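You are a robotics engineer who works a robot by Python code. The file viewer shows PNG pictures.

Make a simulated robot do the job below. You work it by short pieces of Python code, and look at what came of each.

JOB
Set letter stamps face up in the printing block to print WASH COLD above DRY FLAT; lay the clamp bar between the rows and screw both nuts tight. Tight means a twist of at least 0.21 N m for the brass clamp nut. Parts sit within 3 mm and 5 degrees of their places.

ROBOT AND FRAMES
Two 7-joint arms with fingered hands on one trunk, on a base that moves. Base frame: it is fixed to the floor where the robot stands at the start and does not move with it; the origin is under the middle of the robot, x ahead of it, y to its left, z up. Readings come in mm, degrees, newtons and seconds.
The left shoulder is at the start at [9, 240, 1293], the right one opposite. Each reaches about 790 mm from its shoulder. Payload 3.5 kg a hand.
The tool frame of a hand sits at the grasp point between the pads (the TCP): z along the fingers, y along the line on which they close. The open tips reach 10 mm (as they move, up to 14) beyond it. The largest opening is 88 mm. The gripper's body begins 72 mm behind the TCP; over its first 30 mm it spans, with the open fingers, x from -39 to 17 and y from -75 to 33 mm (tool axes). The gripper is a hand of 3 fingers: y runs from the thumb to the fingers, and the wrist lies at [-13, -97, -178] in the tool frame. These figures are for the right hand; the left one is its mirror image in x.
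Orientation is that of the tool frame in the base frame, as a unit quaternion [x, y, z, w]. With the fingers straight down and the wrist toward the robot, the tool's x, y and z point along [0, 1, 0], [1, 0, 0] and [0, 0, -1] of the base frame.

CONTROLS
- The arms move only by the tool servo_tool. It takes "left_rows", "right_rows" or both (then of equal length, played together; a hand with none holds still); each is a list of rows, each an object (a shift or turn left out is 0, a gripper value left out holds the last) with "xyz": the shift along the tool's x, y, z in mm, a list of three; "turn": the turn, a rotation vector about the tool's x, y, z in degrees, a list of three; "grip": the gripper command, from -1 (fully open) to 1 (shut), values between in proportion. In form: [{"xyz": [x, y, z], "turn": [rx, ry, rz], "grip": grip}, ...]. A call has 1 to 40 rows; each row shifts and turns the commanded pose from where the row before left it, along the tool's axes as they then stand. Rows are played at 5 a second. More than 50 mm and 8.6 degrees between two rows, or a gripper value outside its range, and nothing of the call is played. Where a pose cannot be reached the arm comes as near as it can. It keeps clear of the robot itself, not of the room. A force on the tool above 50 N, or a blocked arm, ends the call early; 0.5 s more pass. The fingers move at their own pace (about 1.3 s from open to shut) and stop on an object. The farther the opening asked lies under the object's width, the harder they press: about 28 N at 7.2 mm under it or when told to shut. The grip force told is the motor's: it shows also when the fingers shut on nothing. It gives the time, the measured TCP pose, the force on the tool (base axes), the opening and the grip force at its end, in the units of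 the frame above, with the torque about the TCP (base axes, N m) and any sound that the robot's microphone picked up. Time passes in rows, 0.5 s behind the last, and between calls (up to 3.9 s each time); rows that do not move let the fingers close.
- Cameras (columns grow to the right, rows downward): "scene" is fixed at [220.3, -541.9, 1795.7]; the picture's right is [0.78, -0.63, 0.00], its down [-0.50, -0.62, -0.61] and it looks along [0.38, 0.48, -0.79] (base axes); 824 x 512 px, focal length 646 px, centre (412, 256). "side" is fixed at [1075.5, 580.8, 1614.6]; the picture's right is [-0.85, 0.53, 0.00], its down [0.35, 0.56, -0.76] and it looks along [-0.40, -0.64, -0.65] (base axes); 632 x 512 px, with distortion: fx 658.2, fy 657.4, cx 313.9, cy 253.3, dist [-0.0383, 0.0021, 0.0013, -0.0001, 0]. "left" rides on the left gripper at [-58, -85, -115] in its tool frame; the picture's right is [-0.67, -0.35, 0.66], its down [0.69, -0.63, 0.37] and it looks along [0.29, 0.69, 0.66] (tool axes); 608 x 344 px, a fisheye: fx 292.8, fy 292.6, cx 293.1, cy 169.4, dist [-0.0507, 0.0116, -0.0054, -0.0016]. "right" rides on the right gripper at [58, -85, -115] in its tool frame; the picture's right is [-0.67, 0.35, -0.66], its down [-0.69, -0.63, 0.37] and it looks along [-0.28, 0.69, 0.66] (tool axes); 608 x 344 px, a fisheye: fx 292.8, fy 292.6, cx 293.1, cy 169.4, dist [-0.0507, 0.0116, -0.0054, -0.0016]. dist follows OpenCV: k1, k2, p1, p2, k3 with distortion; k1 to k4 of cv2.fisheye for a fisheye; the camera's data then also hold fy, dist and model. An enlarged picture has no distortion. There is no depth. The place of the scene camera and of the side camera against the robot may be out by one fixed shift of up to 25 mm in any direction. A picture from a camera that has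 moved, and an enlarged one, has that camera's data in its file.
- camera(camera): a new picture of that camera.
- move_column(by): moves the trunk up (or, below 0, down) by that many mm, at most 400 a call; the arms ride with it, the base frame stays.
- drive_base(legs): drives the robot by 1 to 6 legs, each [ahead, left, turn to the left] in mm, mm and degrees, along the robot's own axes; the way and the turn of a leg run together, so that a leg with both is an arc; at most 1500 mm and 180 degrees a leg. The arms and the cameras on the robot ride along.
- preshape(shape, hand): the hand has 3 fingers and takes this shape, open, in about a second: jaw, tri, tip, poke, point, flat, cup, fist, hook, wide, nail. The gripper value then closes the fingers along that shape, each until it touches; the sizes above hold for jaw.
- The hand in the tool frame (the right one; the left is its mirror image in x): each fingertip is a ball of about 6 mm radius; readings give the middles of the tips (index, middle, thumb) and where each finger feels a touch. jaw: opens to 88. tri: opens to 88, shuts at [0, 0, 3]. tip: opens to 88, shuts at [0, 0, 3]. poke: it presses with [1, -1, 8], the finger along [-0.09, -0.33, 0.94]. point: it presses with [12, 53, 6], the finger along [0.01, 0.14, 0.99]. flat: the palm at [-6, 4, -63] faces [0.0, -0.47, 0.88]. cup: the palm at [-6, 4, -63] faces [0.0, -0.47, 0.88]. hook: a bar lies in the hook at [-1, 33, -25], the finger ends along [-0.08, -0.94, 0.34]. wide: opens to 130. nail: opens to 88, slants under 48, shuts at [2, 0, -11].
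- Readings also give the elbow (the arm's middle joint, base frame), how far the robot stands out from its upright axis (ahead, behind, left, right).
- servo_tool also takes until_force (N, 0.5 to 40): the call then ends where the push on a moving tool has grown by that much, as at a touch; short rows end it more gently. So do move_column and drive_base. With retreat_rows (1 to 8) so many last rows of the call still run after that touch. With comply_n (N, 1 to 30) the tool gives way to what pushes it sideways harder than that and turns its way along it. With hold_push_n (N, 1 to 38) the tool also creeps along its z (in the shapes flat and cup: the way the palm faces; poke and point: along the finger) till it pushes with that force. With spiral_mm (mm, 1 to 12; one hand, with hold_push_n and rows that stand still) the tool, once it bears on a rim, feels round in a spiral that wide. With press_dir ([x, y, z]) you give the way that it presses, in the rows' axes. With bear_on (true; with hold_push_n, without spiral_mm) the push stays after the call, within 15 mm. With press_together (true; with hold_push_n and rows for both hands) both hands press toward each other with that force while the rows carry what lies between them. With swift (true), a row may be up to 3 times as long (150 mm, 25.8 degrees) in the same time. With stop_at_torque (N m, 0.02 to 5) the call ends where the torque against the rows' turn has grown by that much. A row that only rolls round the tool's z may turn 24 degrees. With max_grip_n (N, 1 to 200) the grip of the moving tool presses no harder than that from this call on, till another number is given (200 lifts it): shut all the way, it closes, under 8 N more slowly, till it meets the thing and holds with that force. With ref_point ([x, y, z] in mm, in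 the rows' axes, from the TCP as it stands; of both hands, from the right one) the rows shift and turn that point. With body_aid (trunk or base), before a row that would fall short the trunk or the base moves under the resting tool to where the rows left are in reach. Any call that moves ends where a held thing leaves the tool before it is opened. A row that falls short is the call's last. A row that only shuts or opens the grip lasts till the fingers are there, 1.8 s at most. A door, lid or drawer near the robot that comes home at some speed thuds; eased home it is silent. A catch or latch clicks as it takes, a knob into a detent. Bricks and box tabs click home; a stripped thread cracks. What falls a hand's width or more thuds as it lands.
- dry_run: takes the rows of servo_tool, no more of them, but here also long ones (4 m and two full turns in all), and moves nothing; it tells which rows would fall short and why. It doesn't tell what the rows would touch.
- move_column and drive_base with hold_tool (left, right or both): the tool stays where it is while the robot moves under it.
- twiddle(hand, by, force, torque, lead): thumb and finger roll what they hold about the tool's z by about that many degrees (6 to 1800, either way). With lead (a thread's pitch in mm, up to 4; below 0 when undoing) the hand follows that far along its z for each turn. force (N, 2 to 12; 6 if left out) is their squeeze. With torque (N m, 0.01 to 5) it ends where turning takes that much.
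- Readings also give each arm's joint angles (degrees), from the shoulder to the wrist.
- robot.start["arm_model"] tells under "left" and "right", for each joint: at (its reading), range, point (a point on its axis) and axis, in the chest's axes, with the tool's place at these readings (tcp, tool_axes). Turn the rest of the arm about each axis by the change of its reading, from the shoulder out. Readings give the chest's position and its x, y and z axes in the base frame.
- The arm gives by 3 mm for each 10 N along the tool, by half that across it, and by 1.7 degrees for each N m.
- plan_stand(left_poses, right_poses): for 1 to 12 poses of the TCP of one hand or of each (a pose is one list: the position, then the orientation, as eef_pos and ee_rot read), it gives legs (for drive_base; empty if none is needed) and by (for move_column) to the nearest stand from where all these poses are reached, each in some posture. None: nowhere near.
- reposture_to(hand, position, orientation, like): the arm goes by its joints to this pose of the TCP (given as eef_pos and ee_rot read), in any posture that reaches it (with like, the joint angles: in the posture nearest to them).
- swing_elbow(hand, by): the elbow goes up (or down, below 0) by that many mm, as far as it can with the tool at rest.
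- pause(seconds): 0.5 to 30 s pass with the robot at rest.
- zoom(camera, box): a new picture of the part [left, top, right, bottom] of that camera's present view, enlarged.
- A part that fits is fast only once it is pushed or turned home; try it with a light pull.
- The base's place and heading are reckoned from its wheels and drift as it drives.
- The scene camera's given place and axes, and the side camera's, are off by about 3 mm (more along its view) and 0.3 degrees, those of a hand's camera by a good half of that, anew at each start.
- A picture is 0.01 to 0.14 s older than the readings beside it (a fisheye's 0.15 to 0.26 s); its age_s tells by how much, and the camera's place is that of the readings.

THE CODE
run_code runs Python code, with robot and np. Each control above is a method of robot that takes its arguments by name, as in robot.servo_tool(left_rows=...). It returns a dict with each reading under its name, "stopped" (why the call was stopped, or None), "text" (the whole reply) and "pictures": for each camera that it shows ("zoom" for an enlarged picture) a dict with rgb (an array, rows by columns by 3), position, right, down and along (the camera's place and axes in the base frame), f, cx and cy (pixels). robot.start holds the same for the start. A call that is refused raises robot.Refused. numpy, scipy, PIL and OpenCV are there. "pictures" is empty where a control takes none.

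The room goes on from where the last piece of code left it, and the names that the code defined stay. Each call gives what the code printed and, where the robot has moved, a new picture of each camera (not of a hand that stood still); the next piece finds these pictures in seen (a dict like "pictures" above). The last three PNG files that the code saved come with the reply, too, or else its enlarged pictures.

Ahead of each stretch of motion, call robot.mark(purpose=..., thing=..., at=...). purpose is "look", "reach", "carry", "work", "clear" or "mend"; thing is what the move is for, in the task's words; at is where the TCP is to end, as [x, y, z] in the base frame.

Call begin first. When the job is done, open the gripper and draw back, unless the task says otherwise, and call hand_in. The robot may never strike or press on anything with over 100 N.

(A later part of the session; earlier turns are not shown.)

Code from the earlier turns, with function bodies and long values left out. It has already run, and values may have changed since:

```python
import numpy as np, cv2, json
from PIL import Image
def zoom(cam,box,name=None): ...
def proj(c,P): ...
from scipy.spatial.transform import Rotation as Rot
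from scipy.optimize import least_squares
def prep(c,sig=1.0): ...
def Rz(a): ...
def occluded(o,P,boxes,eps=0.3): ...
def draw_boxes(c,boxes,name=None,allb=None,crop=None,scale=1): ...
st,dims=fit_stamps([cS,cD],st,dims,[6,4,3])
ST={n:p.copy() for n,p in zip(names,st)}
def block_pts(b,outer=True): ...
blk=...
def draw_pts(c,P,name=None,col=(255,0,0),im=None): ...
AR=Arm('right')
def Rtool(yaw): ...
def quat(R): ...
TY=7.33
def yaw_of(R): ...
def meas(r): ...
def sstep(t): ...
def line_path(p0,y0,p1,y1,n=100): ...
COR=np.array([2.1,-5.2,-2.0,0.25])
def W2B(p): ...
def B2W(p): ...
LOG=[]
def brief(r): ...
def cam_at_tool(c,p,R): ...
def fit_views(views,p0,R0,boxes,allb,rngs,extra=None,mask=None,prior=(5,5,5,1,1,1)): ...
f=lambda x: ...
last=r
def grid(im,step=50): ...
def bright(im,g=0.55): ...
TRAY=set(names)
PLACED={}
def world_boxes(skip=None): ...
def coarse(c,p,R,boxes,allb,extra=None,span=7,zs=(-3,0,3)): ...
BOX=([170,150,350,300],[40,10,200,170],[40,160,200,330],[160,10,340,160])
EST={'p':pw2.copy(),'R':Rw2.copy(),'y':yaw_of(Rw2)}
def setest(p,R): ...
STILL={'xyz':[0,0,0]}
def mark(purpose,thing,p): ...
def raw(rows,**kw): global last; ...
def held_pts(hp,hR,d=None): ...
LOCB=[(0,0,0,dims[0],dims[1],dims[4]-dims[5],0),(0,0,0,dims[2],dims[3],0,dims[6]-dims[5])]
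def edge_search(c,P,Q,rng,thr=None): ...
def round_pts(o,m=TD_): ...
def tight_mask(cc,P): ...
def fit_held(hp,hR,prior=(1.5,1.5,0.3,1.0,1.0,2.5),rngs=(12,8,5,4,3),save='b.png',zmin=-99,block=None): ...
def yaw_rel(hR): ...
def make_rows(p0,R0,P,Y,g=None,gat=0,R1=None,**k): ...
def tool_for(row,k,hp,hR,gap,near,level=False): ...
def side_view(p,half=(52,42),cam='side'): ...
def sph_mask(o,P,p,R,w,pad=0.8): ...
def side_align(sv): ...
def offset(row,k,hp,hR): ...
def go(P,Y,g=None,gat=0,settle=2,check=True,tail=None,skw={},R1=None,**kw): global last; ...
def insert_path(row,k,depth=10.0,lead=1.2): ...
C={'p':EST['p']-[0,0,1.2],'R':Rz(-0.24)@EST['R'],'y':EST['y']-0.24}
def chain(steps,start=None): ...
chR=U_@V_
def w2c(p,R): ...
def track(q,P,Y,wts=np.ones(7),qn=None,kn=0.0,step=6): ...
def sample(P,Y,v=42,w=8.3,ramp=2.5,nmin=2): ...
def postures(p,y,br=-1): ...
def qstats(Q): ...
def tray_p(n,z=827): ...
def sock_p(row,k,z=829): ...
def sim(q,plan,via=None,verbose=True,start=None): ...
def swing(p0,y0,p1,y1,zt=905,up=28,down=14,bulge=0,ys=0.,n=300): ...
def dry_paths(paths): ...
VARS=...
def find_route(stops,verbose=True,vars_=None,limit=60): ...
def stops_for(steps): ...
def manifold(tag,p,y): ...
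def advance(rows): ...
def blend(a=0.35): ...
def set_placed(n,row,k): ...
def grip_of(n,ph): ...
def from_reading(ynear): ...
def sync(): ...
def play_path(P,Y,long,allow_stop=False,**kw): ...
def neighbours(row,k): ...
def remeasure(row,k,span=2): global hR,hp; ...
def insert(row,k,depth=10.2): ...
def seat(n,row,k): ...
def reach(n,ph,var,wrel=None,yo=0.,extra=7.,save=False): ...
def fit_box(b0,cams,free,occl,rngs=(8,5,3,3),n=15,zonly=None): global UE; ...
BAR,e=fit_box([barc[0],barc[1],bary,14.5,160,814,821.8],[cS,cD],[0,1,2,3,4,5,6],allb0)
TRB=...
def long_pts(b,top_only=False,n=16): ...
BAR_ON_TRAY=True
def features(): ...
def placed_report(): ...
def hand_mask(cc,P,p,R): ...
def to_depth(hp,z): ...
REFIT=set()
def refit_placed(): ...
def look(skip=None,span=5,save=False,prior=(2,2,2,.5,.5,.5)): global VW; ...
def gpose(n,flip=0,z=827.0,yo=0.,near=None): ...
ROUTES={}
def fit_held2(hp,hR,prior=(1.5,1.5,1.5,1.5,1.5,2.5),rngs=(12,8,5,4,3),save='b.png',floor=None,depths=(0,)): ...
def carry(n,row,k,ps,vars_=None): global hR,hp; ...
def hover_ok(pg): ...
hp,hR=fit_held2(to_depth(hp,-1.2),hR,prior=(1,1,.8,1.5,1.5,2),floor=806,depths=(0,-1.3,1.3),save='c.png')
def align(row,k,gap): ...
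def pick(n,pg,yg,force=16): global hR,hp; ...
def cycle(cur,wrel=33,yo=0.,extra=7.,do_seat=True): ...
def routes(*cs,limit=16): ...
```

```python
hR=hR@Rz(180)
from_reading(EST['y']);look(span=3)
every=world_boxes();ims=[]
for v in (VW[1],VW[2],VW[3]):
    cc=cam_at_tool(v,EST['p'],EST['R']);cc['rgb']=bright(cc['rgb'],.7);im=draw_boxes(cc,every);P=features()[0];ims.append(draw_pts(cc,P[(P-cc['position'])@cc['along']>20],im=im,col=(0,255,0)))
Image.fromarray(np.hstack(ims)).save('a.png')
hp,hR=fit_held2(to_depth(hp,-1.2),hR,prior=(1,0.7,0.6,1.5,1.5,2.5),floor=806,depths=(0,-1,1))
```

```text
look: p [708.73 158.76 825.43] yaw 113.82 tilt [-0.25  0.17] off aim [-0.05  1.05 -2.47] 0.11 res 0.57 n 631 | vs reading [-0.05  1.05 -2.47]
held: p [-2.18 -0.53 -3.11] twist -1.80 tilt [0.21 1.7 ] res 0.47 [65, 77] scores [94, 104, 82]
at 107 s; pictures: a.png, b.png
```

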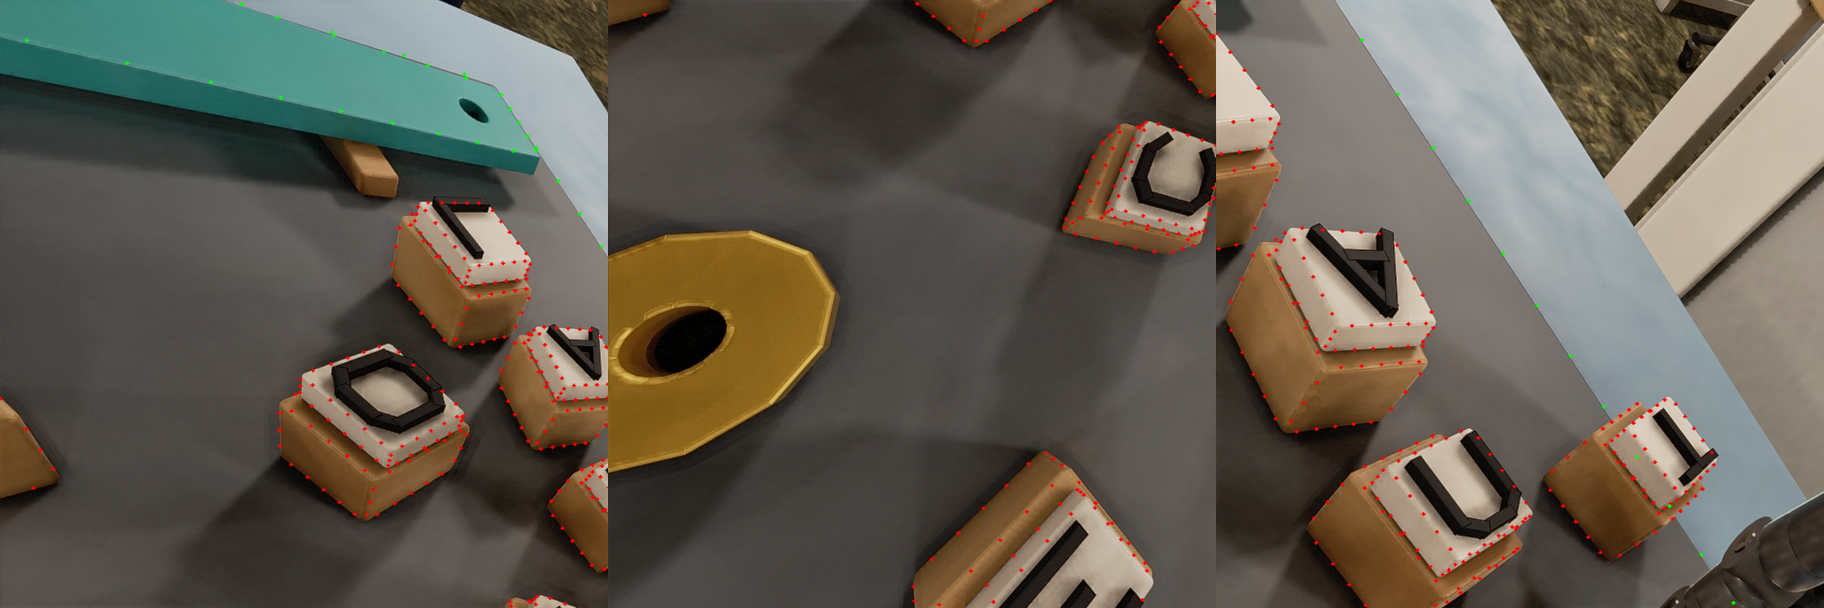

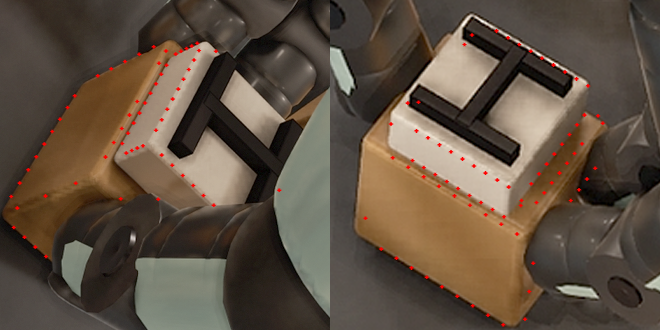

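```python
def seat(n,row,k):
    d=align(row,k,2.2)
    if np.abs(d[:2]).max()>1.1: d=align(row,k,1.6)
    if np.abs(d[:2]).max()>1.3: raise RuntimeError('not aligned')
    depth=min(10.0,EST['p'][2]-d[2]-828.7)     # keep the fingertips off the block
    d=insert(row,k,depth)
    if d[2]<-7: set_placed(n,row,k);PLACED[n]=(PLACED[n][0],2.7);print('SEATED',n)
    else: raise RuntimeError('NOT SEATED')
    return d
_pick=pick
def pick(n,pg,yg,force=16):
    global hR
    _pick(n,pg,yg,force)
    if n in 'HOS' and abs(yaw_rel(hR))>135: hR=hR@Rz(180)
d=carry('H','top',5,0)
if np.abs(d[:2]).max()<5.5: seat('H','top',5)
routes(('C',37,'top',3,0),('R',98,'bot',6,180),('A1',81,'bot',1,90))
```

```text
{'bulge': None}
21 rows stop=None p=[ 839.3 -419.   865.5] yaw=7.87 tilt=[-0.01  0.16] F=[-0.1, 0.9, -0.3] w=19.6 gf=16.1 q=[-4, 10, 137, 94, 52, -95, -20] el=[531, -259, 1004] | reading-aim [-0.11 -1.74  0.57]
look: p [ 847.77 -409.21  862.73] yaw 9.13 tilt [-0.07  0.26] off aim [ 0.34 -3.04  0.7 ] 0.02 res 0.33 n 770 | vs reading [ 0.45 -1.29  0.13]
   seen-commanded [ 0.33 -3.04  0.7 ] [0.26 0.06 0.02]
held: p [-2.6  -0.53 -0.49] twist -1.69 tilt [-3.34  1.73] res 0.65 [71, 68] scores [99, 85, 98]
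foot vs socket (up,left,z) [-0.11 -2.01 23.12] turn 0.13 lean [ 1.87 -3.55]
7 rows stop=None p=[ 839.2 -415.9  842.6] yaw=8.01 tilt=[ 2.34 -3.25] F=[-0.3, -0.4, 0.7] w=20.0 gf=16.1 q=[-2, 8, 137, 93, 48, -85, -27] el=[520, -246, 997] | reading-aim [ 0.4   1.15 -2.02]
look: p [ 846.1  -404.42  841.5 ] yaw 9.12 tilt [ 2.36 -3.12] off aim [-0.66  1.55 -0.23] -0.00 res 0.29 n 629 | vs reading [-1.07  0.4   1.8 ]
   seen-commanded [-0.47 -0.36  0.24] [ 0.07 -0.09  0.  ]
held: p [-2.99  0.06  0.59] twist -1.71 tilt [-3.47  1.9 ] res 0.58 [71, 94] scores [118]
foot vs socket (up,left,z) [0.15 1.2  0.94] turn -0.03 lean [ 0.06 -0.02]
4 rows stop=None p=[ 839.  -417.1  843.4] yaw=8.01 tilt=[ 2.34 -3.25] F=[-0.3, 0.1, -0.4] w=20.0 gf=15.6 q=[-2, 8, 137, 93, 49, -86, -27] el=[520, -247, 998] | reading-aim [ 0.91 -0.4  -1.65]
look: p [ 846.43 -405.35  841.26] yaw 9.11 tilt [ 2.42 -3.13] off aim [ 0.35  0.27 -0.89] -0.04 res 0.29 n 629 | vs reading [-0.56  0.67  0.76]
   seen-commanded [ 0.    0.   -0.71] [ 0.05 -0.06 -0.04]
held: p [-3.02 -0.56 -0.34] twist -1.43 tilt [-3.44  1.69] res 0.39 [70, 97] scores [131]
foot vs socket (up,left,z) [-0.19  0.22  1.62] turn 0.25 lean [-0.2   0.03]
stop=None p=[ 838.8 -417.2  832.7] yaw=8.01 tilt=[ 2.34 -3.25] F=[0.1, -0.1, -0.2] w=20.0 gf=16.3 q=[-2, 7, 136, 91, 48, -83, -29] el=[518, -247, 999]
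    {'right_touch': [[4.8, 11.9, 3.0], [-10.4, 12.0, 3.2], [0.3, -13.5, 2.2]]}
look: p [ 846.92 -405.38  830.04] yaw 9.12 tilt [ 2.38 -3.09] off aim [0.19 0.17 0.4 ] 0.26 res 0.28 n 573 | vs reading [0.13 0.74 0.25]
   seen-commanded [ 0.2   0.18 -0.13] [ 0.08 -0.22  0.23]
held: p [-3.02 -0.59 -0.32] twist -1.42 tilt [-3.53  1.84] res 0.35 [48, 80] scores [106]
foot vs socket (up,left,z) [ 0.2   0.18 -9.62] turn 0.26 lean [-0.02 -0.1 ]
SEATED H
('C', 37, 'top', 3, 0) route [{'bulge': None}, {'bulge': None}] 2 
('R', 98, 'bot', 6, 180) route [{'bulge': None}, {'bulge': None}] 2 
('A1', 81, 'bot', 1, 90) route [{'bulge': None}, {'bulge': None}] 2
at 116 s; pictures: scene, right, side, b.png
```

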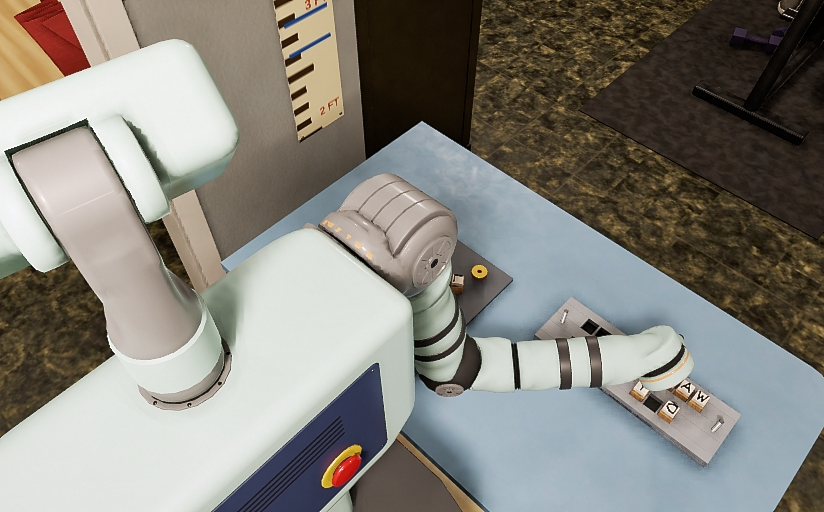

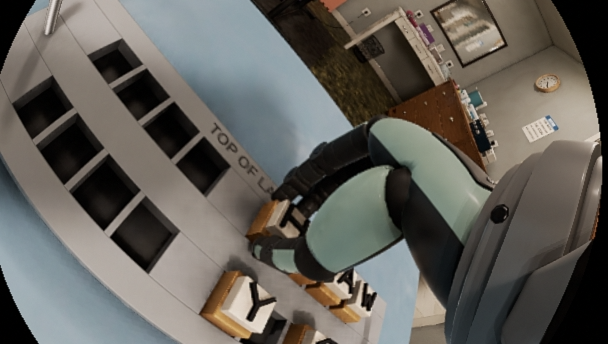

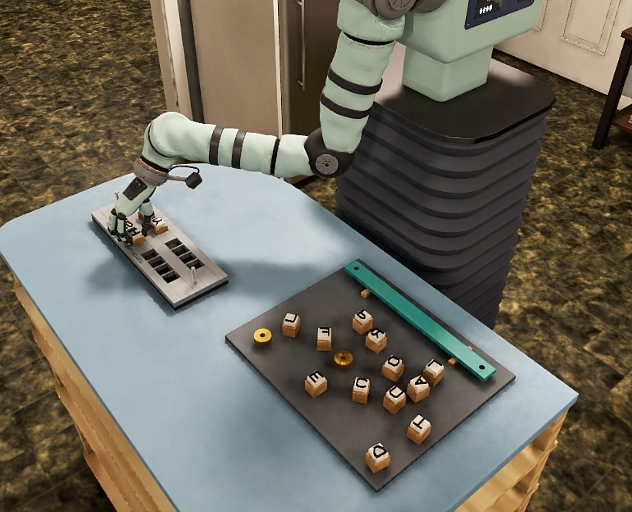

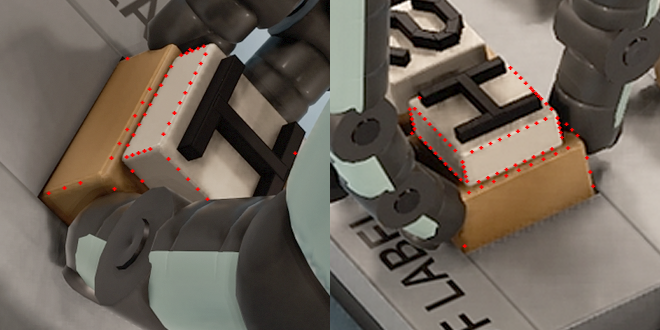

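```python
cycle(('A1',81,'bot',1,90),do_seat=False)
```

```text
stop=None p=[ 839.  -416.9  834.9] yaw=8.01 tilt=[ 2.34 -3.25] F=[0.4, -1.1, 0.4] w=32.6 gf=0.2 q=[-2, 7, 136, 91, 48, -83, -28] el=[518, -247, 999]
21 rows stop=None p=[614.9 138.8 856.1] yaw=87.25 tilt=[ 0.11 -0.  ] F=[0.2, -0.3, -0.4] w=28.5 gf=0.0 q=[73, -2, 138, 106, 10, -88, -86] el=[374, 63, 1172] | reading-aim [2.44 0.39 0.2 ]
look: p [612.69 147.71 851.19] yaw 88.48 tilt [-0.14 -0.09] off aim [ 1.66  2.11 -1.81] -0.13 res 0.37 n 502 | vs reading [-0.78  1.72 -2.01]
   seen-commanded [ 1.65  2.11 -1.8 ] [-0.09  0.14 -0.12]
   D2 [ 0.06 -0.15] turn 0.1 dz 2.74;   Y [ 0.48 -0.25] turn -0.5 dz 2.76;   W [-0.42  0.37] turn 0.2 dz 2.71;   A2 [0.16 0.37] turn -0.5 dz 2.68;   S [ 0.37 -0.04] turn -0.1 dz 2.65;   H [0.32 0.03] turn 0.5 dz 2.54;
9 rows stop=None p=[613.3 135.5 830.6] yaw=87.25 tilt=[ 0.11 -0.  ] F=[-0.3, 0.0, 1.2] w=16.0 gf=16.3 q=[70, -1, 140, 102, 10, -85, -89] el=[380, 58, 1164] | reading-aim [ 0.9  -2.93  0.7 ]
   touch [[5.5, 10.0, 3.4], [-10.8, 11.3, 2.4], [-0.6, -11.8, 1.6]]
look: p [611.33 143.19 827.56] yaw 88.43 tilt [-0.11 -0.05] off aim [ 0.3  -2.4   0.56] -0.18 res 0.44 n 353 | vs reading [-0.6   0.53 -0.14]
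   seen-commanded [ 1.32 -1.05 -0.61] [-0.11  0.2  -0.26]
   as it stood [-1.64  2.4  -0.39]
held: p [-1.87  0.02 -0.93] twist 1.98 tilt [0.01 0.29] res 0.52 [77, 81] scores [115, 116, 115]
{'bulge': None} right hand would fall short: row 10, 11, 12, 13, 14, 15 (row 10: joint 3, 6 at its end (1 is at the shoulder); short by 30.0 mm and 1.0 degrees; anoth
{'bulge': 0} right hand would fall short: row 13, 14, 15, 16 (row 13: joint 3, 6 at its end (1 is at the shoulder); short by 32.0 mm and 1.0 degrees; another postu
{'bulge': 0, 'ys': -1} right hand would fall short: row 13, 14, 15, 16 (row 13: joint 3, 6 at its end (1 is at the shoulder); short by 37.0 mm and 0.0 degrees; another postu
{'bulge': 0, 'ys': 1} right hand would fall short: row 13, 14, 15, 16 (row 13: joint 3, 6 at its end (1 is at the shoulder); short by 31.0 mm and 1.0 degrees; another postu
{'bulge': 45} right hand would fall short: row 14, 15, 16, 17 (row 14: joint 3, 6 at its end (1 is at the shoulder); short by 23.0 mm and 0.0 degrees; another postu
{'bulge': -45} right hand would fall short: row 11, 12, 13, 14, 15 (row 11: joint 3, 6 at its end (1 is at the shoulder); short by 11.0 mm and 0.0 degrees; another p
{'bulge': 45, 'ys': -1} right hand would fall short: row 14, 15, 16, 17 (row 14: joint 3, 6 at its end (1 is at the shoulder); short by 26.0 mm and 0.0 degrees; another postu
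{'bulge': 45, 'ys': 1} right hand would fall short: row 14, 15, 16, 17 (row 14: joint 3, 6 at its end (1 is at the shoulder); short by 21.0 mm and 0.0 degrees; another postu
{'bulge': 90} right hand would fall short: row 16, 17, 18, 19 (row 16: joint 3, 6 at its end (1 is at the shoulder); short by 18.0 mm and 0.0 degrees; another postu
{'bulge': -45, 'ys': -1} right hand would fall short: row 11, 12, 13, 14, 15 (row 11: joint 3, 6 at its end (1 is at the shoulder); short by 12.0 mm and 1.0 degrees; another p
{'bulge': -45, 'ys': 1} right hand would fall short: row 11, 12, 13, 14, 15 (row 11: joint 3, 6 at its end (1 is at the shoulder); short by 7.0 mm and 0.0 degrees; another po
Traceback (most recent call last):
  File "code63", line 2, in <module>
    cycle(('A1',81,'bot',1,90),do_seat=False)
    ~~~~~^^^^^^^^^^^^^^^^^^^^^^^^^^^^^^^^^^^^
  File "code59", line 6, in cycle
    d=carry(n,row,k,ps,vars_=[rt[1]]+[v for v in VARS if v!=rt[1]])
  File "code56", line 56, in carry
    else: raise RuntimeError('no route')
          ^^^^^^^^^^^^^^^^^^^^^^^^^^^^^^
RuntimeError: no route
at 126 s; pictures: scene, right, side, b.png
```

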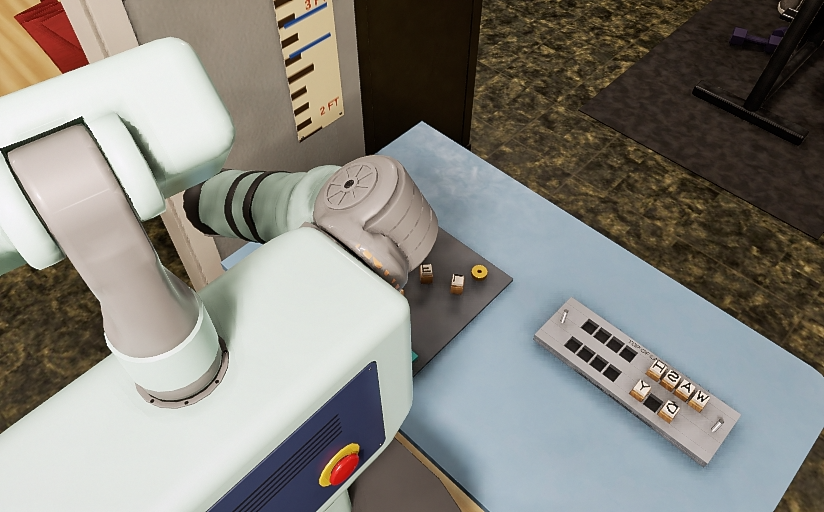

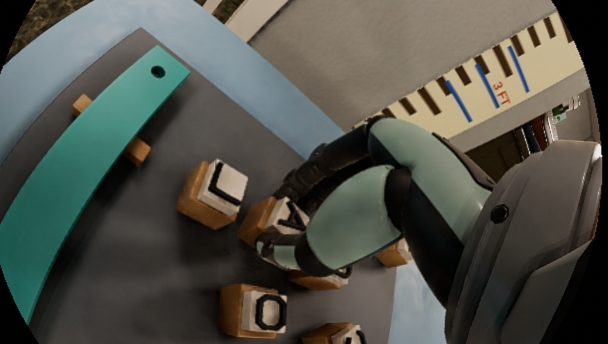

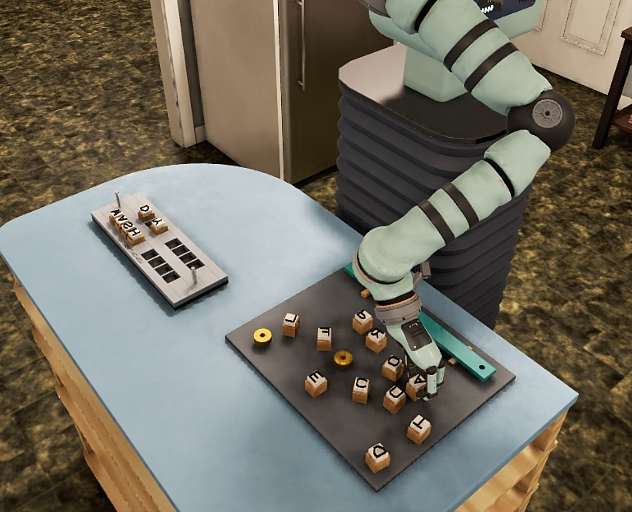

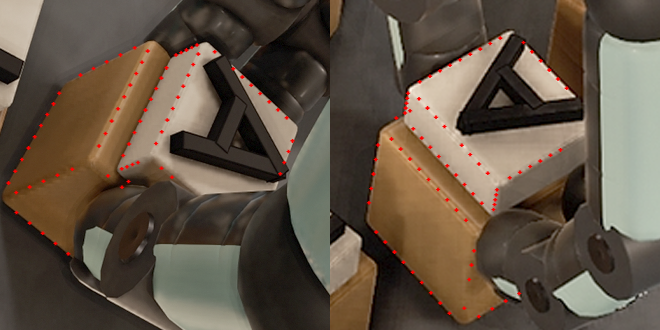

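```python
chp=np.array(last['chest position'])
def joint_path(q0,q1,n=11,show=True):
    out=[]
    for t in np.linspace(0,1,n):
        q=q0+(q1-q0)*t;P,R,pts,_=AR.fk(q);pw=B2W(chp+chR@P);Rw=Rz(COR[3])@chR@R
        out.append(np.r_[pw,np.degrees(np.arccos(-Rw[2,2])),pts[3]+[0,0,1292]])
    out=np.array(out)
    if show: print(out.round().astype(int).tolist())
    return out
pp,yp,_=tool_for('bot',1,hp,hR,9,90+TY);top=np.r_[pp[:2],905]
q_now=np.array(last['right_joint angles']);q_up=AR.ik(*w2c(np.r_[EST['p'][:2],905],Rtool(EST['y'])),q_now)[0];print(q_up)
q,el,mg=postures(top,yp)
for q1 in(-45,-36,-27):
    i=np.where((np.abs(q[:,0]-q1)<1)&(q[:,2]>0))[0][0];print(q[i],mg[i]);joint_path(q_up,q[i])
```

```text
[ 80.28  -0.77 138.64 114.33   5.75 -93.41 -85.34]
[ -45.      4.63   79.62   94.17  117.68 -110.57  -48.61] 21.0
[[611, 143, 905, 0, 343, -187, 1219], [676, 109, 884, 6, 322, -210, 1161], [732, 69, 873, 12, 288, -231, 1108], [776, 28, 869, 17, 242, -249, 1063], [809, -14, 869, 21, 188, -264, 1028], [829, -56, 871, 22, 127, -276, 1004], [837, -99, 873, 22, 61, -283, 994], [835, -146, 875, 19, -5, -285, 997], [824, -198, 879, 14, -70, -283, 1012], [806, -253, 888, 8, -130, -278, 1041], [782, -312, 904, 0, -183, -268, 1081]]
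[ -36.      3.84   90.83   94.23  117.33 -124.95  -42.71] 26.840421416102433
[[611, 143, 905, 0, 343, -187, 1219], [664, 111, 882, 4, 324, -208, 1164], [711, 74, 867, 8, 293, -227, 1114], [750, 33, 858, 12, 252, -245, 1071], [780, -10, 855, 15, 203, -259, 1036], [801, -55, 854, 16, 148, -270, 1011], [812, -102, 857, 16, 88, -278, 996], [815, -151, 862, 14, 26, -282, 993], [810, -203, 871, 11, -36, -283, 1002], [799, -257, 885, 6, -95, -279, 1022], [782, -312, 904, 0, -149, -273, 1053]]
[ -27.      4.9   102.05   94.15  119.2  -141.15  -35.37] 22.84950915644191
[[611, 143, 905, 0, 343, -187, 1219], [654, 115, 882, 3, 326, -207, 1168], [692, 80, 864, 6, 298, -225, 1121], [726, 40, 853, 8, 262, -242, 1080], [753, -3, 847, 10, 218, -257, 1045], [773, -49, 845, 11, 168, -269, 1019], [786, -98, 848, 11, 114, -279, 1001], [793, -150, 855, 10, 57, -285, 994], [794, -203, 866, 7, -1, -288, 996], [790, -257, 882, 4, -58, -288, 1009], [782, -312, 904, 0, -111, -284, 1031]]
at 126 s; pictures: none, as the robot has not moved
```

```python
def pick_posture(p,y,q1pref,q3pos=True):
    q,el,mg=postures(p,y);m=(q[:,2]>0) if q3pos else np.ones(len(q),bool);q=q[m];return q[np.abs(q[:,0]-q1pref).argmin()]
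def reposture(p,y,like):
    global last
    r=robot.reposture_to(hand='right',position=[float(v) for v in W2B(p)],orientation=quat(Rtool(y-COR[3])),like=[float(v) for v in like]);last=r;LOG.append(r)
    print('reposture',brief(r),'| reading-aim',B2W(meas(r)[0])-p)
    EST.update(p=np.array(p,float),R=Rtool(y),y=y);sync()
    if r['stopped']: from_reading(y);sync();raise RuntimeError(r['stopped'])
top=np.r_[pp[:2],930];like=pick_posture(top,yp,-45);print(like)
mark('carry','letter stamp A',pp-[0,0,19])
play_path(*line_path(C['p'],C['y'],np.r_[C['p'][:2],930],C['y']),True,settle=0)
reposture(top,yp,like)
play_path(*line_path(C['p'],C['y'],pp+[0,0,3],yp),True)
look(span=6);blend();hp,hR=fit_held2(hp,hR,prior=(1,1,.8,1.5,1.5,2),depths=(0,-1.3,1.3));offset('bot',1,hp,hR)
```

```text
[ -45.      4.82   82.79   97.5   120.9  -115.79  -42.83]
5 rows stop=None p=[611.5 137.3 934.8] yaw=87.25 tilt=[ 0.11 -0.  ] F=[-0.7, 0.1, -0.2] w=16.2 gf=15.9 q=[84, 0, 137, 118, 3, -96, -84] el=[360, 82, 1230] | reading-aim [-0.23  0.45  1.9 ]
reposture stop=None p=[ 777.1 -324.   933.9] yaw=94.59 tilt=[0. 0.] F=[0.1, 0.4, -0.5] w=15.2 gf=15.9 q=[-44, 5, 84, 97, 122, -118, -42] el=[513, -438, 1085] | reading-aim [ 1.59 -2.05  1.  ]
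7 rows stop=None p=[ 775.6 -320.5  854.7] yaw=94.59 tilt=[-0.11 -0.  ] F=[0.9, 0.0, -0.2] w=15.2 gf=16.1 q=[-36, 4, 85, 86, 110, -113, -56] el=[510, -404, 1054] | reading-aim [0.03 1.43 0.58]
look: p [ 781.89 -312.2   851.09] yaw 95.73 tilt [-0.27 -0.02] off aim [-0.04 -0.26 -0.14] 0.38 res 0.34 n 771 | vs reading [-0.07 -1.69 -0.71]
   seen-commanded [-0.04 -0.26 -0.14] [-0.02  0.27  0.38]
held: p [-0.78 -1.33 -2.6 ] twist 1.82 tilt [ 0.09 -0.44] res 0.48 [28, 37] scores [45, 48, 39]
foot vs socket (up,left,z) [-1.25 -1.29 13.53] turn 0.22 lean [ 0.16 -0.45]
at 133 s; pictures: scene, right, side, b.png
```

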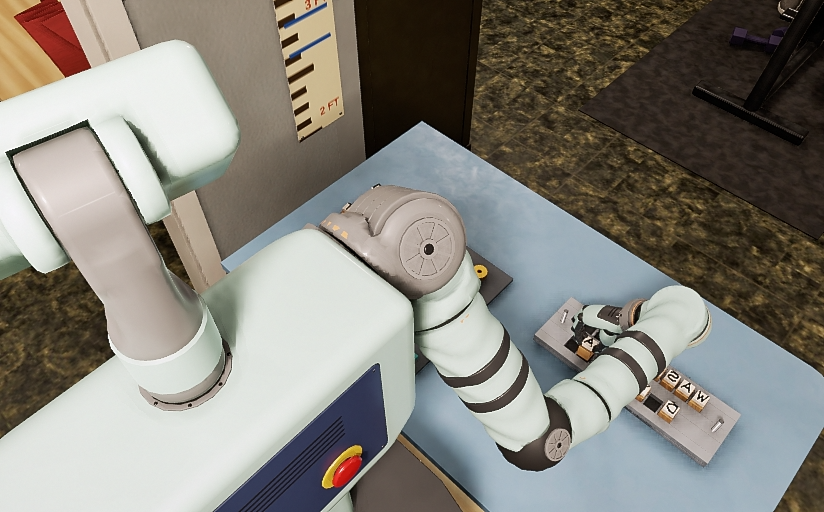

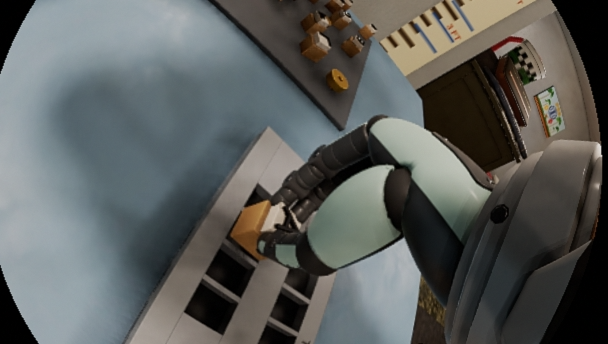

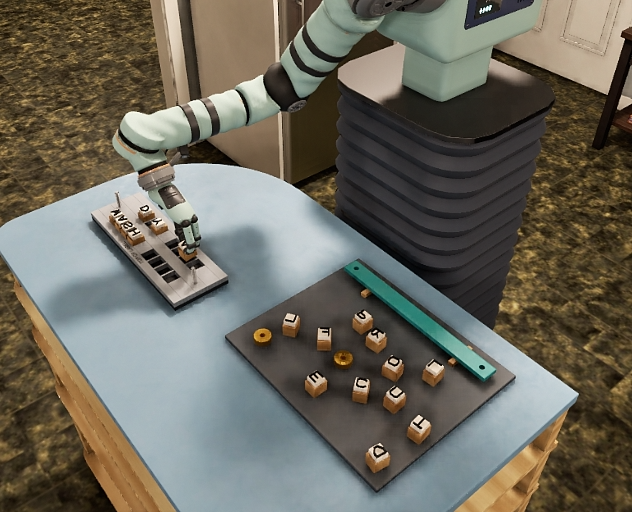

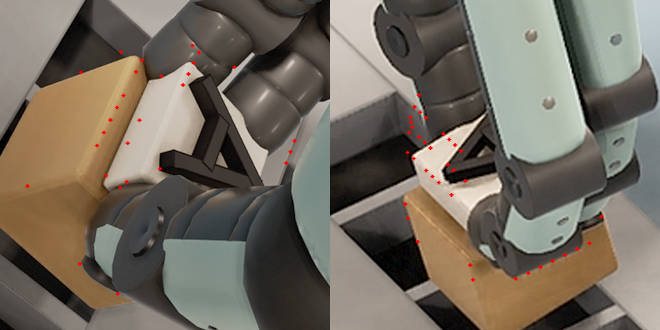

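```python
print(last['right_touch'],last['right_fingertips'])
hv=prep(zoom('right',[215,172,325,282]),1.2);hv['thr']=2.;hc=cam_at_tool(hv,EST['p'],EST['R'])
sv=side_align(side_view(EST['p']-[0,0,10]));cv_=side_align(side_view(EST['p']-[0,0,10],half=(68,42),cam='scene'))
def crop(cam,p,k,S=500):
    cam=dict(cam);u,v=proj(cam,p);M=np.array([[k,0,S/2-u*k],[0,k,S/2-v*k]]);cam['rgb']=cv2.warpAffine(bright(cam['rgb'],.65),M,(S,S),flags=cv2.INTER_CUBIC)
    cam['f']*=k;cam['cx']=cam['cx']*k+S/2-u*k;cam['cy']=cam['cy']*k+S/2-v*k;return cam
pc_=EST['p']-[0,0,12];K=[crop(hc,pc_,1.1),crop(sv,pc_,2.6),crop(cv_,pc_,2.4)]
Image.fromarray(np.hstack([grid(k['rgb']) for k in K])).save('a.png')
```

```text
[[3.0, 10.2, 3.1], [-10.4, 10.7, 4.0], [-0.9, -10.2, 2.5]] [[5.6, 13.0, 3.5], [-8.4, 13.6, 3.1], [-1.1, -13.9, 2.0]]
at 133 s; pictures: a.png
```

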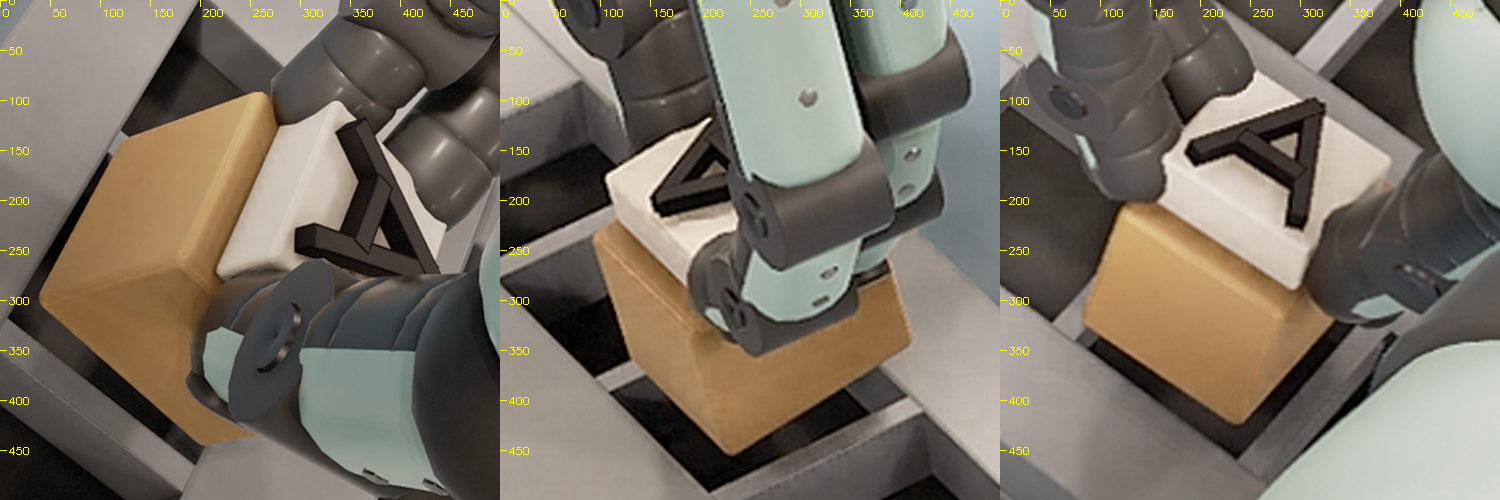

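```python
obs=[(0,(-1,-1,1),(40,297)),(0,(-1,1,1),(127,137)),(0,(-1,1,0),(262,92)),(0,(-1,-1,0),(185,262)),(0,(1,-1,1),(203,445)),
(1,(1,1,1),(233,455)),(1,(-1,1,1),(412,343)),(1,(1,-1,0),(93,236)),(1,(1,-1,1),(130,365)),(2,(-1,-1,1),(238,423)),(2,(-1,1,1),(84,318)),(2,(-1,1,0),(120,207))]
def ps(x): return hp+x[:3],Rot.from_rotvec(np.radians(x[3:])).as_matrix()@hR
def f(x):
    p,R=ps(x);return np.concatenate([proj(K[i],EST['p']+EST['R']@(p+R@np.array([12.7*a,10.7*b,-0.3-21.4*c_])))-uv for i,(a,b,c_),uv in obs])
s=least_squares(f,np.zeros(6));print(s.x,s.fun.round(0))
hp,hR=ps(s.x);hp,hR=fit_held2(hp,hR,prior=(1,1,1,2,2,2));offset('bot',1,hp,hR)
p,R=EST['p']+EST['R']@hp,EST['R']@hR
Image.fromarray(np.hstack([draw_pts(k,p+round_pts(R.T@(k['position']-p))[0]@R.T) for k in K])).save('a.png')
```

```text
[-2.26  2.53  8.75  2.51  7.48 -1.38] [ -0.  -4.   0.  -5.   3.  -8.  -0.  -7.   2.  -8.  -6.   6.  -3.   2. -10.   3.  -4.  -1.   4.   8.  -0.   6.  10.   7.]
held: p [-3.21  0.82  6.63] twist 2.39 tilt [-7.44  3.39] res 0.44 [57, 27] scores [62]
foot vs socket (up,left,z) [-1.73 -0.59  4.53] turn 0.80 lean [7.79 3.16]
at 133 s; pictures: b.png, a.png
```

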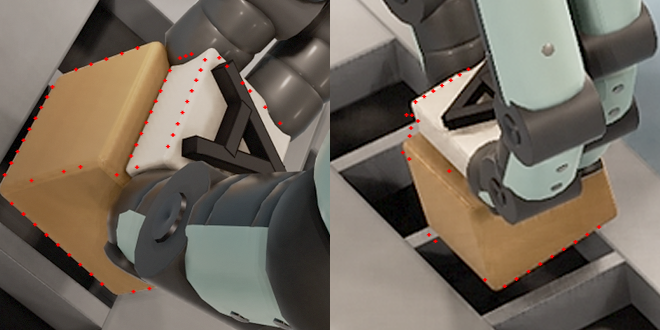

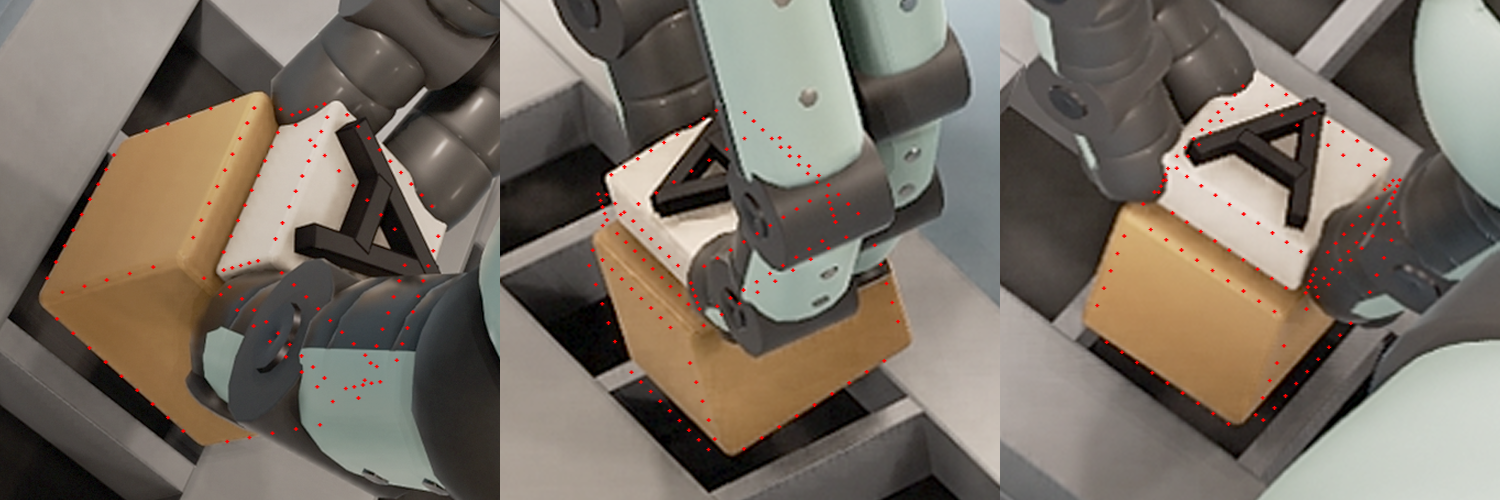

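```python
print(sv.get('shift'),cv_.get('shift'))
def features():
    if EST['p'][1]<-200: return block_pts(blk)
    F=[long_pts(TRB)]+([long_pts(BAR,n=24)] if BAR_ON_TRAY else [])
    return np.vstack([f[0] for f in F]),np.vstack([f[1] for f in F])
def look(skip=None,span=5,save=False,prior=(2,2,2,.5,.5,.5)):
    global VW
    raw_=prep(robot.camera(camera='right')['pictures']['right'],0.6);VW=[prep(zoom('right',b)) for b in BOX+([340,20,460,130],[230,250,420,344])]
    every=world_boxes(skip);nt=2*len(TRAY-{skip})
    boxes=every[:nt] if EST['p'][1]>=-200 else [b for i,n in enumerate(PLACED) if n in REFIT for b in every[nt+2*i:nt+2*i+2]]
    ab=every+[(*b[:3],8.5,8,b[6],b[6]+2.5) for b in every[1::2]]+([tuple(BAR)] if BAR_ON_TRAY else []);ex=features()
    if last['right_gripper_force']>3: ab=ab+[(*(EST['p']-2*EST['R'][:,0])[:2],EST['y'],16,16,EST['p'][2]-24-max(0,hp[2]),EST['p'][2]+11)]
    p=coarse(raw_,EST['p'],EST['R'],boxes,ab,ex,span=span,zs=np.arange(-4,4.1,2) if span>2 else(-1.5,0,1.5)) if span else EST['p']
    p,R,e,n=fit_views(VW,p,EST['R'],boxes,ab,[5,3,2,2],extra=ex,mask=hand_mask,prior=prior)
    print('look: p',p,'yaw %.2f'%yaw_of(R),'tilt',np.degrees(R[:2,2]),'off aim',p-EST['p'],'%.2f'%((yaw_of(R)-EST['y']+180)%360-180),'res %.2f n %d'%(e,n),'| vs reading',p-B2W(meas(last)[0]))
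    setest(p,R)
    if save:
        cc=cam_at_tool(VW[0],p,R);cc['rgb']=bright(cc['rgb'],0.7);im=draw_boxes(cc,boxes,allb=ab);P=ex[0];draw_pts(cc,P[~occluded(cc['position'],P,ab)&((P-cc['position'])@cc['along']>20)],'a.png',im=im)
    return p,R
look(span=3,save=True)
K[0]=crop(cam_at_tool(hv,EST['p'],EST['R']),pc_,1.1)
def f(x,use):
    p,R=ps(x);return np.concatenate([proj(K[i],EST['p']+EST['R']@(p+R@np.array([12.7*a,10.7*b,-0.3-21.4*c_])))-uv for i,(a,b,c_),uv in obs if i in use])
s=least_squares(f,np.zeros(6),args=((1,2),));print(s.x,s.fun.round(0),f(s.x,(0,)).round(0));offset('bot',1,*ps(s.x))
```

```text
[0.02 0.24] [-0.19  0.46]
look: p [ 781.87 -312.27  851.11] yaw 95.78 tilt [-0.29  0.07] off aim [-0.02 -0.07  0.02] 0.06 res 0.17 n 217 | vs reading [-0.09 -1.75 -0.69]
[ 0.6   1.7  -1.59 -0.83 -1.23 -1.81] [ 0.  3.  1. -0. -3. -1. -1. -3.  1. -1. -6.  0.  1.  2.] [ 10. -11.   6. -14.   7. -21.   9. -20.  17. -19.]
foot vs socket (up,left,z) [-1.79  1.33  6.07] turn 2.76 lean [6.46 2.52]
at 133 s; pictures: a.png
```

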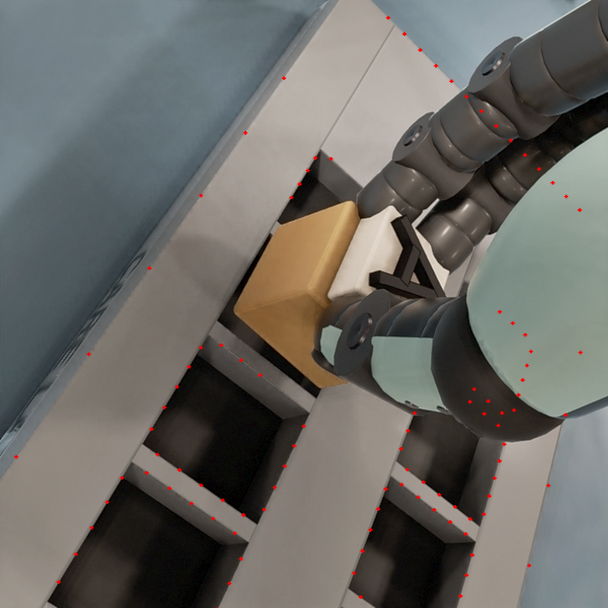

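```python
keep=dict(EST)
for dy in(1.,2.,3.):
    EST.update(keep);EST['p']=keep['p']+[0,dy,0];look(span=0)
EST.update(keep)
ims=[]
for b in([170,230,270,330],[240,110,320,190]):
    cc=cam_at_tool(zoom('right',b),EST['p'],EST['R']);cc['rgb']=bright(cc['rgb'],.7);P=block_pts(blk)[0];ims.append(draw_pts(cc,P[(P-cc['position'])@cc['along']>20]))
Image.fromarray(np.hstack(ims)).save('a.png')
```

```text
look: p [ 781.87 -312.27  851.1 ] yaw 95.78 tilt [-0.27  0.07] off aim [-0.   -1.   -0.01] -0.00 res 0.16 n 219 | vs reading [-0.09 -1.75 -0.7 ]
look: p [ 781.68 -309.95  849.98] yaw 95.62 tilt [ 0.31 -0.32] off aim [-0.19  0.31 -1.13] -0.16 res 0.18 n 142 | vs reading [-0.28  0.56 -1.82]
look: p [ 781.41 -309.3   851.68] yaw 95.85 tilt [-0.55  0.23] off aim [-0.45 -0.03  0.58] 0.07 res 0.17 n 132 | vs reading [-0.54  1.22 -0.11]
at 133 s; pictures: a.png
```

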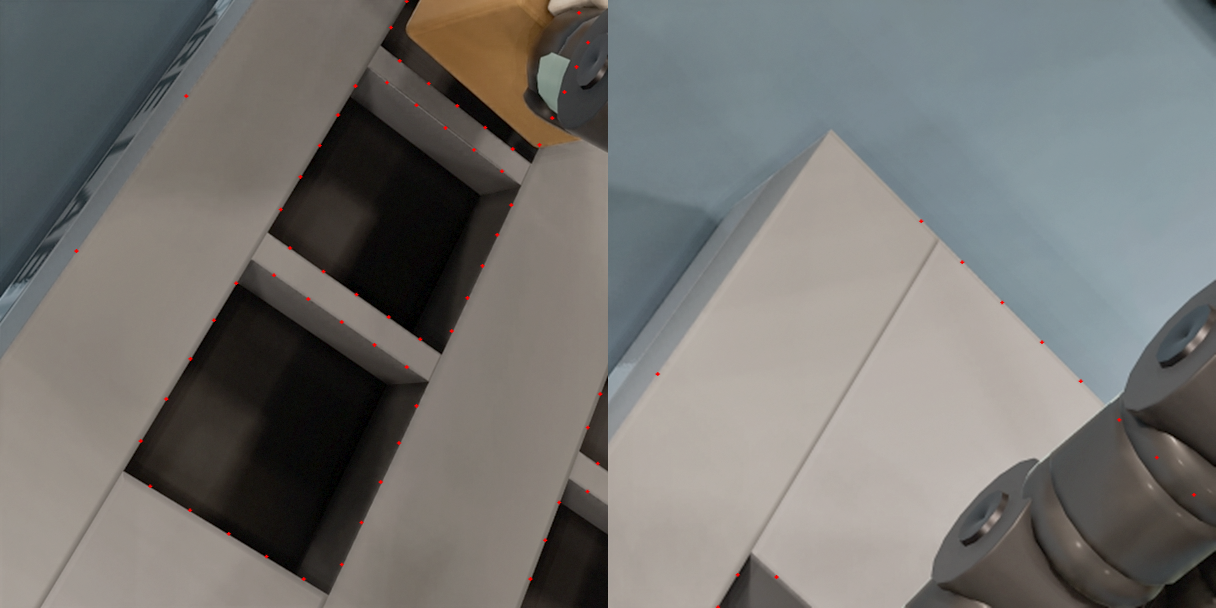

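```python
hp_hand,hR_hand=hp.copy(),hR.copy()
hp,hR=ps(s.x*0.7)
pp,yp,R1=tool_for('bot',1,hp,hR,3.5,EST['y'],level=True);print(pp,yp,np.degrees(R1[:2,2]))
play_path(*line_path(EST['p'],EST['y'],pp,yp),False,R1=R1,skw=dict(v=2.5,w=2,ramp=1.5,nmin=4))
look(span=3);blend(0.25)
hp,hR=fit_held2(hp_hand,hR_hand,prior=(1.5,1.5,1.5,2,2,2),depths=(0,-1.2,1.2));offset('bot',1,hp,hR);print(last['right_touch'])
def show3(name='a.png',S=400):
    hv=prep(zoom('right',[215,172,325,282]),1.2);pc_=EST['p']+EST['R']@hp-[0,0,7]
    K=[crop(cam_at_tool(hv,EST['p'],EST['R']),pc_,.85,S),crop(side_align(side_view(pc_)),pc_,2.1,S),crop(side_align(side_view(pc_,half=(68,42),cam='scene')),pc_,2.,S)]
    p,R=EST['p']+EST['R']@hp,EST['R']@hR;ims=[]
    for k in K:
        o=R.T@(k['position']-p);P=round_pts(o)[0];P=P[~occluded(o,P,LOCB,eps=.6)];ims.append(draw_pts(k,p+P@R.T))
    Image.fromarray(np.hstack(ims)).save(name)
show3('b.png')
```

```text
[ 780.55 -314.34  848.7 ] 93.6203723461397 [6.32 3.36]
6 rows stop=None p=[ 773.  -324.9  851.2] yaw=92.00 tilt=[6.7  2.97] F=[0.2, -0.5, 1.0] w=14.5 gf=16.1 q=[-33, -1, 91, 89, 108, -109, -63] el=[482, -390, 1043] | reading-aim [-1.12 -0.62 -0.4 ]
look: p [ 779.44 -314.31  848.17] yaw 93.22 tilt [6.49 3.27] off aim [-1.11  0.03 -0.53] -0.40 res 0.14 n 194 | vs reading [ 0.    0.65 -0.13]
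   seen-commanded [-1.15 -0.21 -0.6 ] [ 0.04  0.05 -0.1 ]
held: p [-1.88  0.01  5.41] twist -1.08 tilt [-6.41  2.6 ] res 0.32 [60, 60] scores [101, 101, 66]
foot vs socket (up,left,z) [-2.03 -1.67  2.88] turn -5.19 lean [-0.26 -0.3 ]
[[4.8, 9.3, 3.2], [-8.9, 10.0, 4.1], [0.9, -10.7, 3.3]]
at 134 s; pictures: scene, right, side, b.png
```

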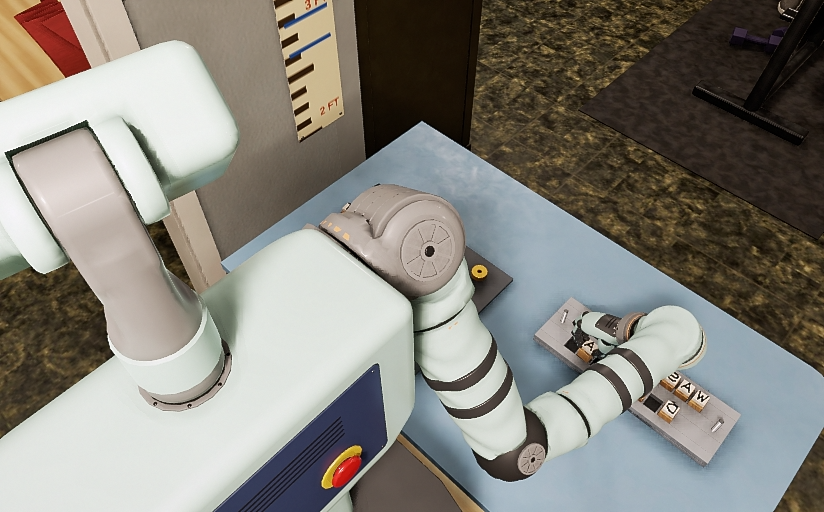

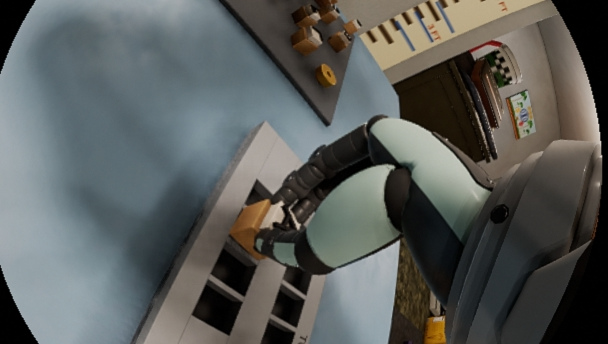

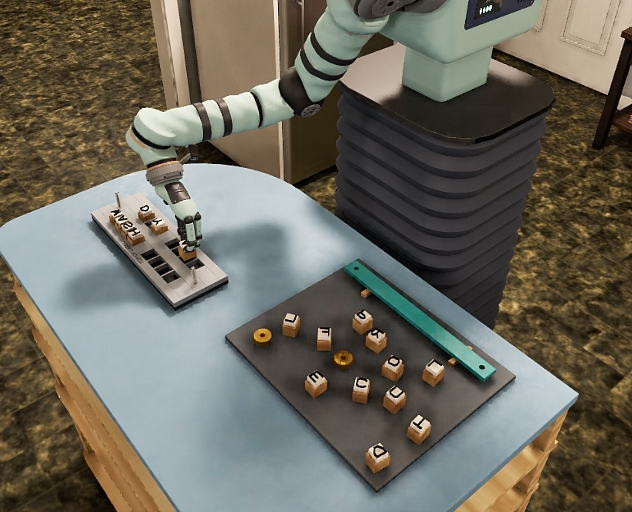

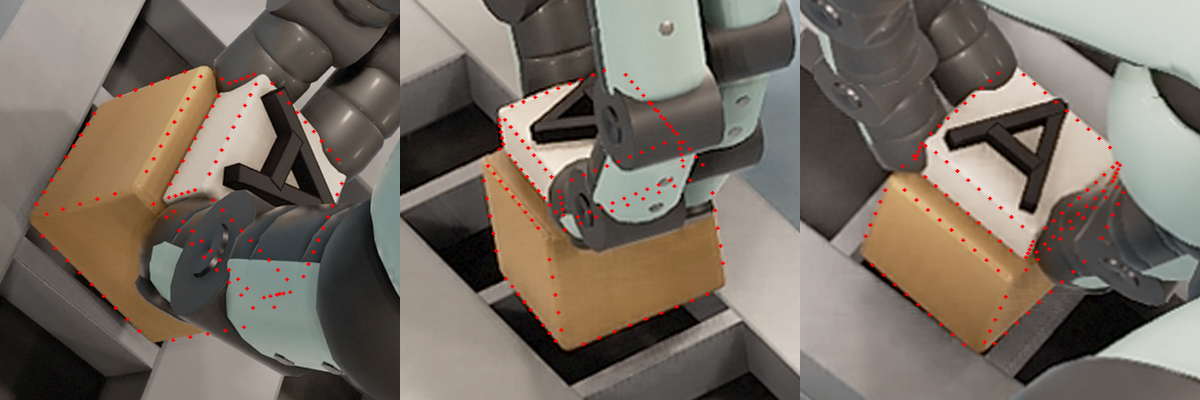

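```python
d=align('bot',1,2.0);show3('b.png');print(last['right_touch'])
```

```text
7 rows stop=None p=[ 776.7 -321.9  850.9] yaw=97.16 tilt=[5.98 3.46] F=[-0.3, 0.6, -0.5] w=14.5 gf=15.9 q=[-34, 2, 89, 86, 110, -112, -65] el=[499, -398, 1046] | reading-aim [1.69 0.56 0.69]
look: p [ 782.89 -311.93  848.13] yaw 98.48 tilt [5.75 3.53] off aim [1.5  0.53 0.82] 0.09 res 0.15 n 201 | vs reading [-0.19 -0.03  0.13]
   seen-commanded [0.64 0.37 0.38] [0.05 0.25 0.02]
held: p [-1.93  0.08  5.23] twist -0.56 tilt [-6.48  3.2 ] res 0.71 [66, 67] scores [81]
foot vs socket (up,left,z) [1.46 0.19 3.  ] turn 0.61 lean [0.27 0.56]
[[4.5, 9.7, 4.3], [-9.1, 10.1, 4.4], [0.4, -9.6, 3.0]]
at 136 s; pictures: scene, right, side, b.png
```

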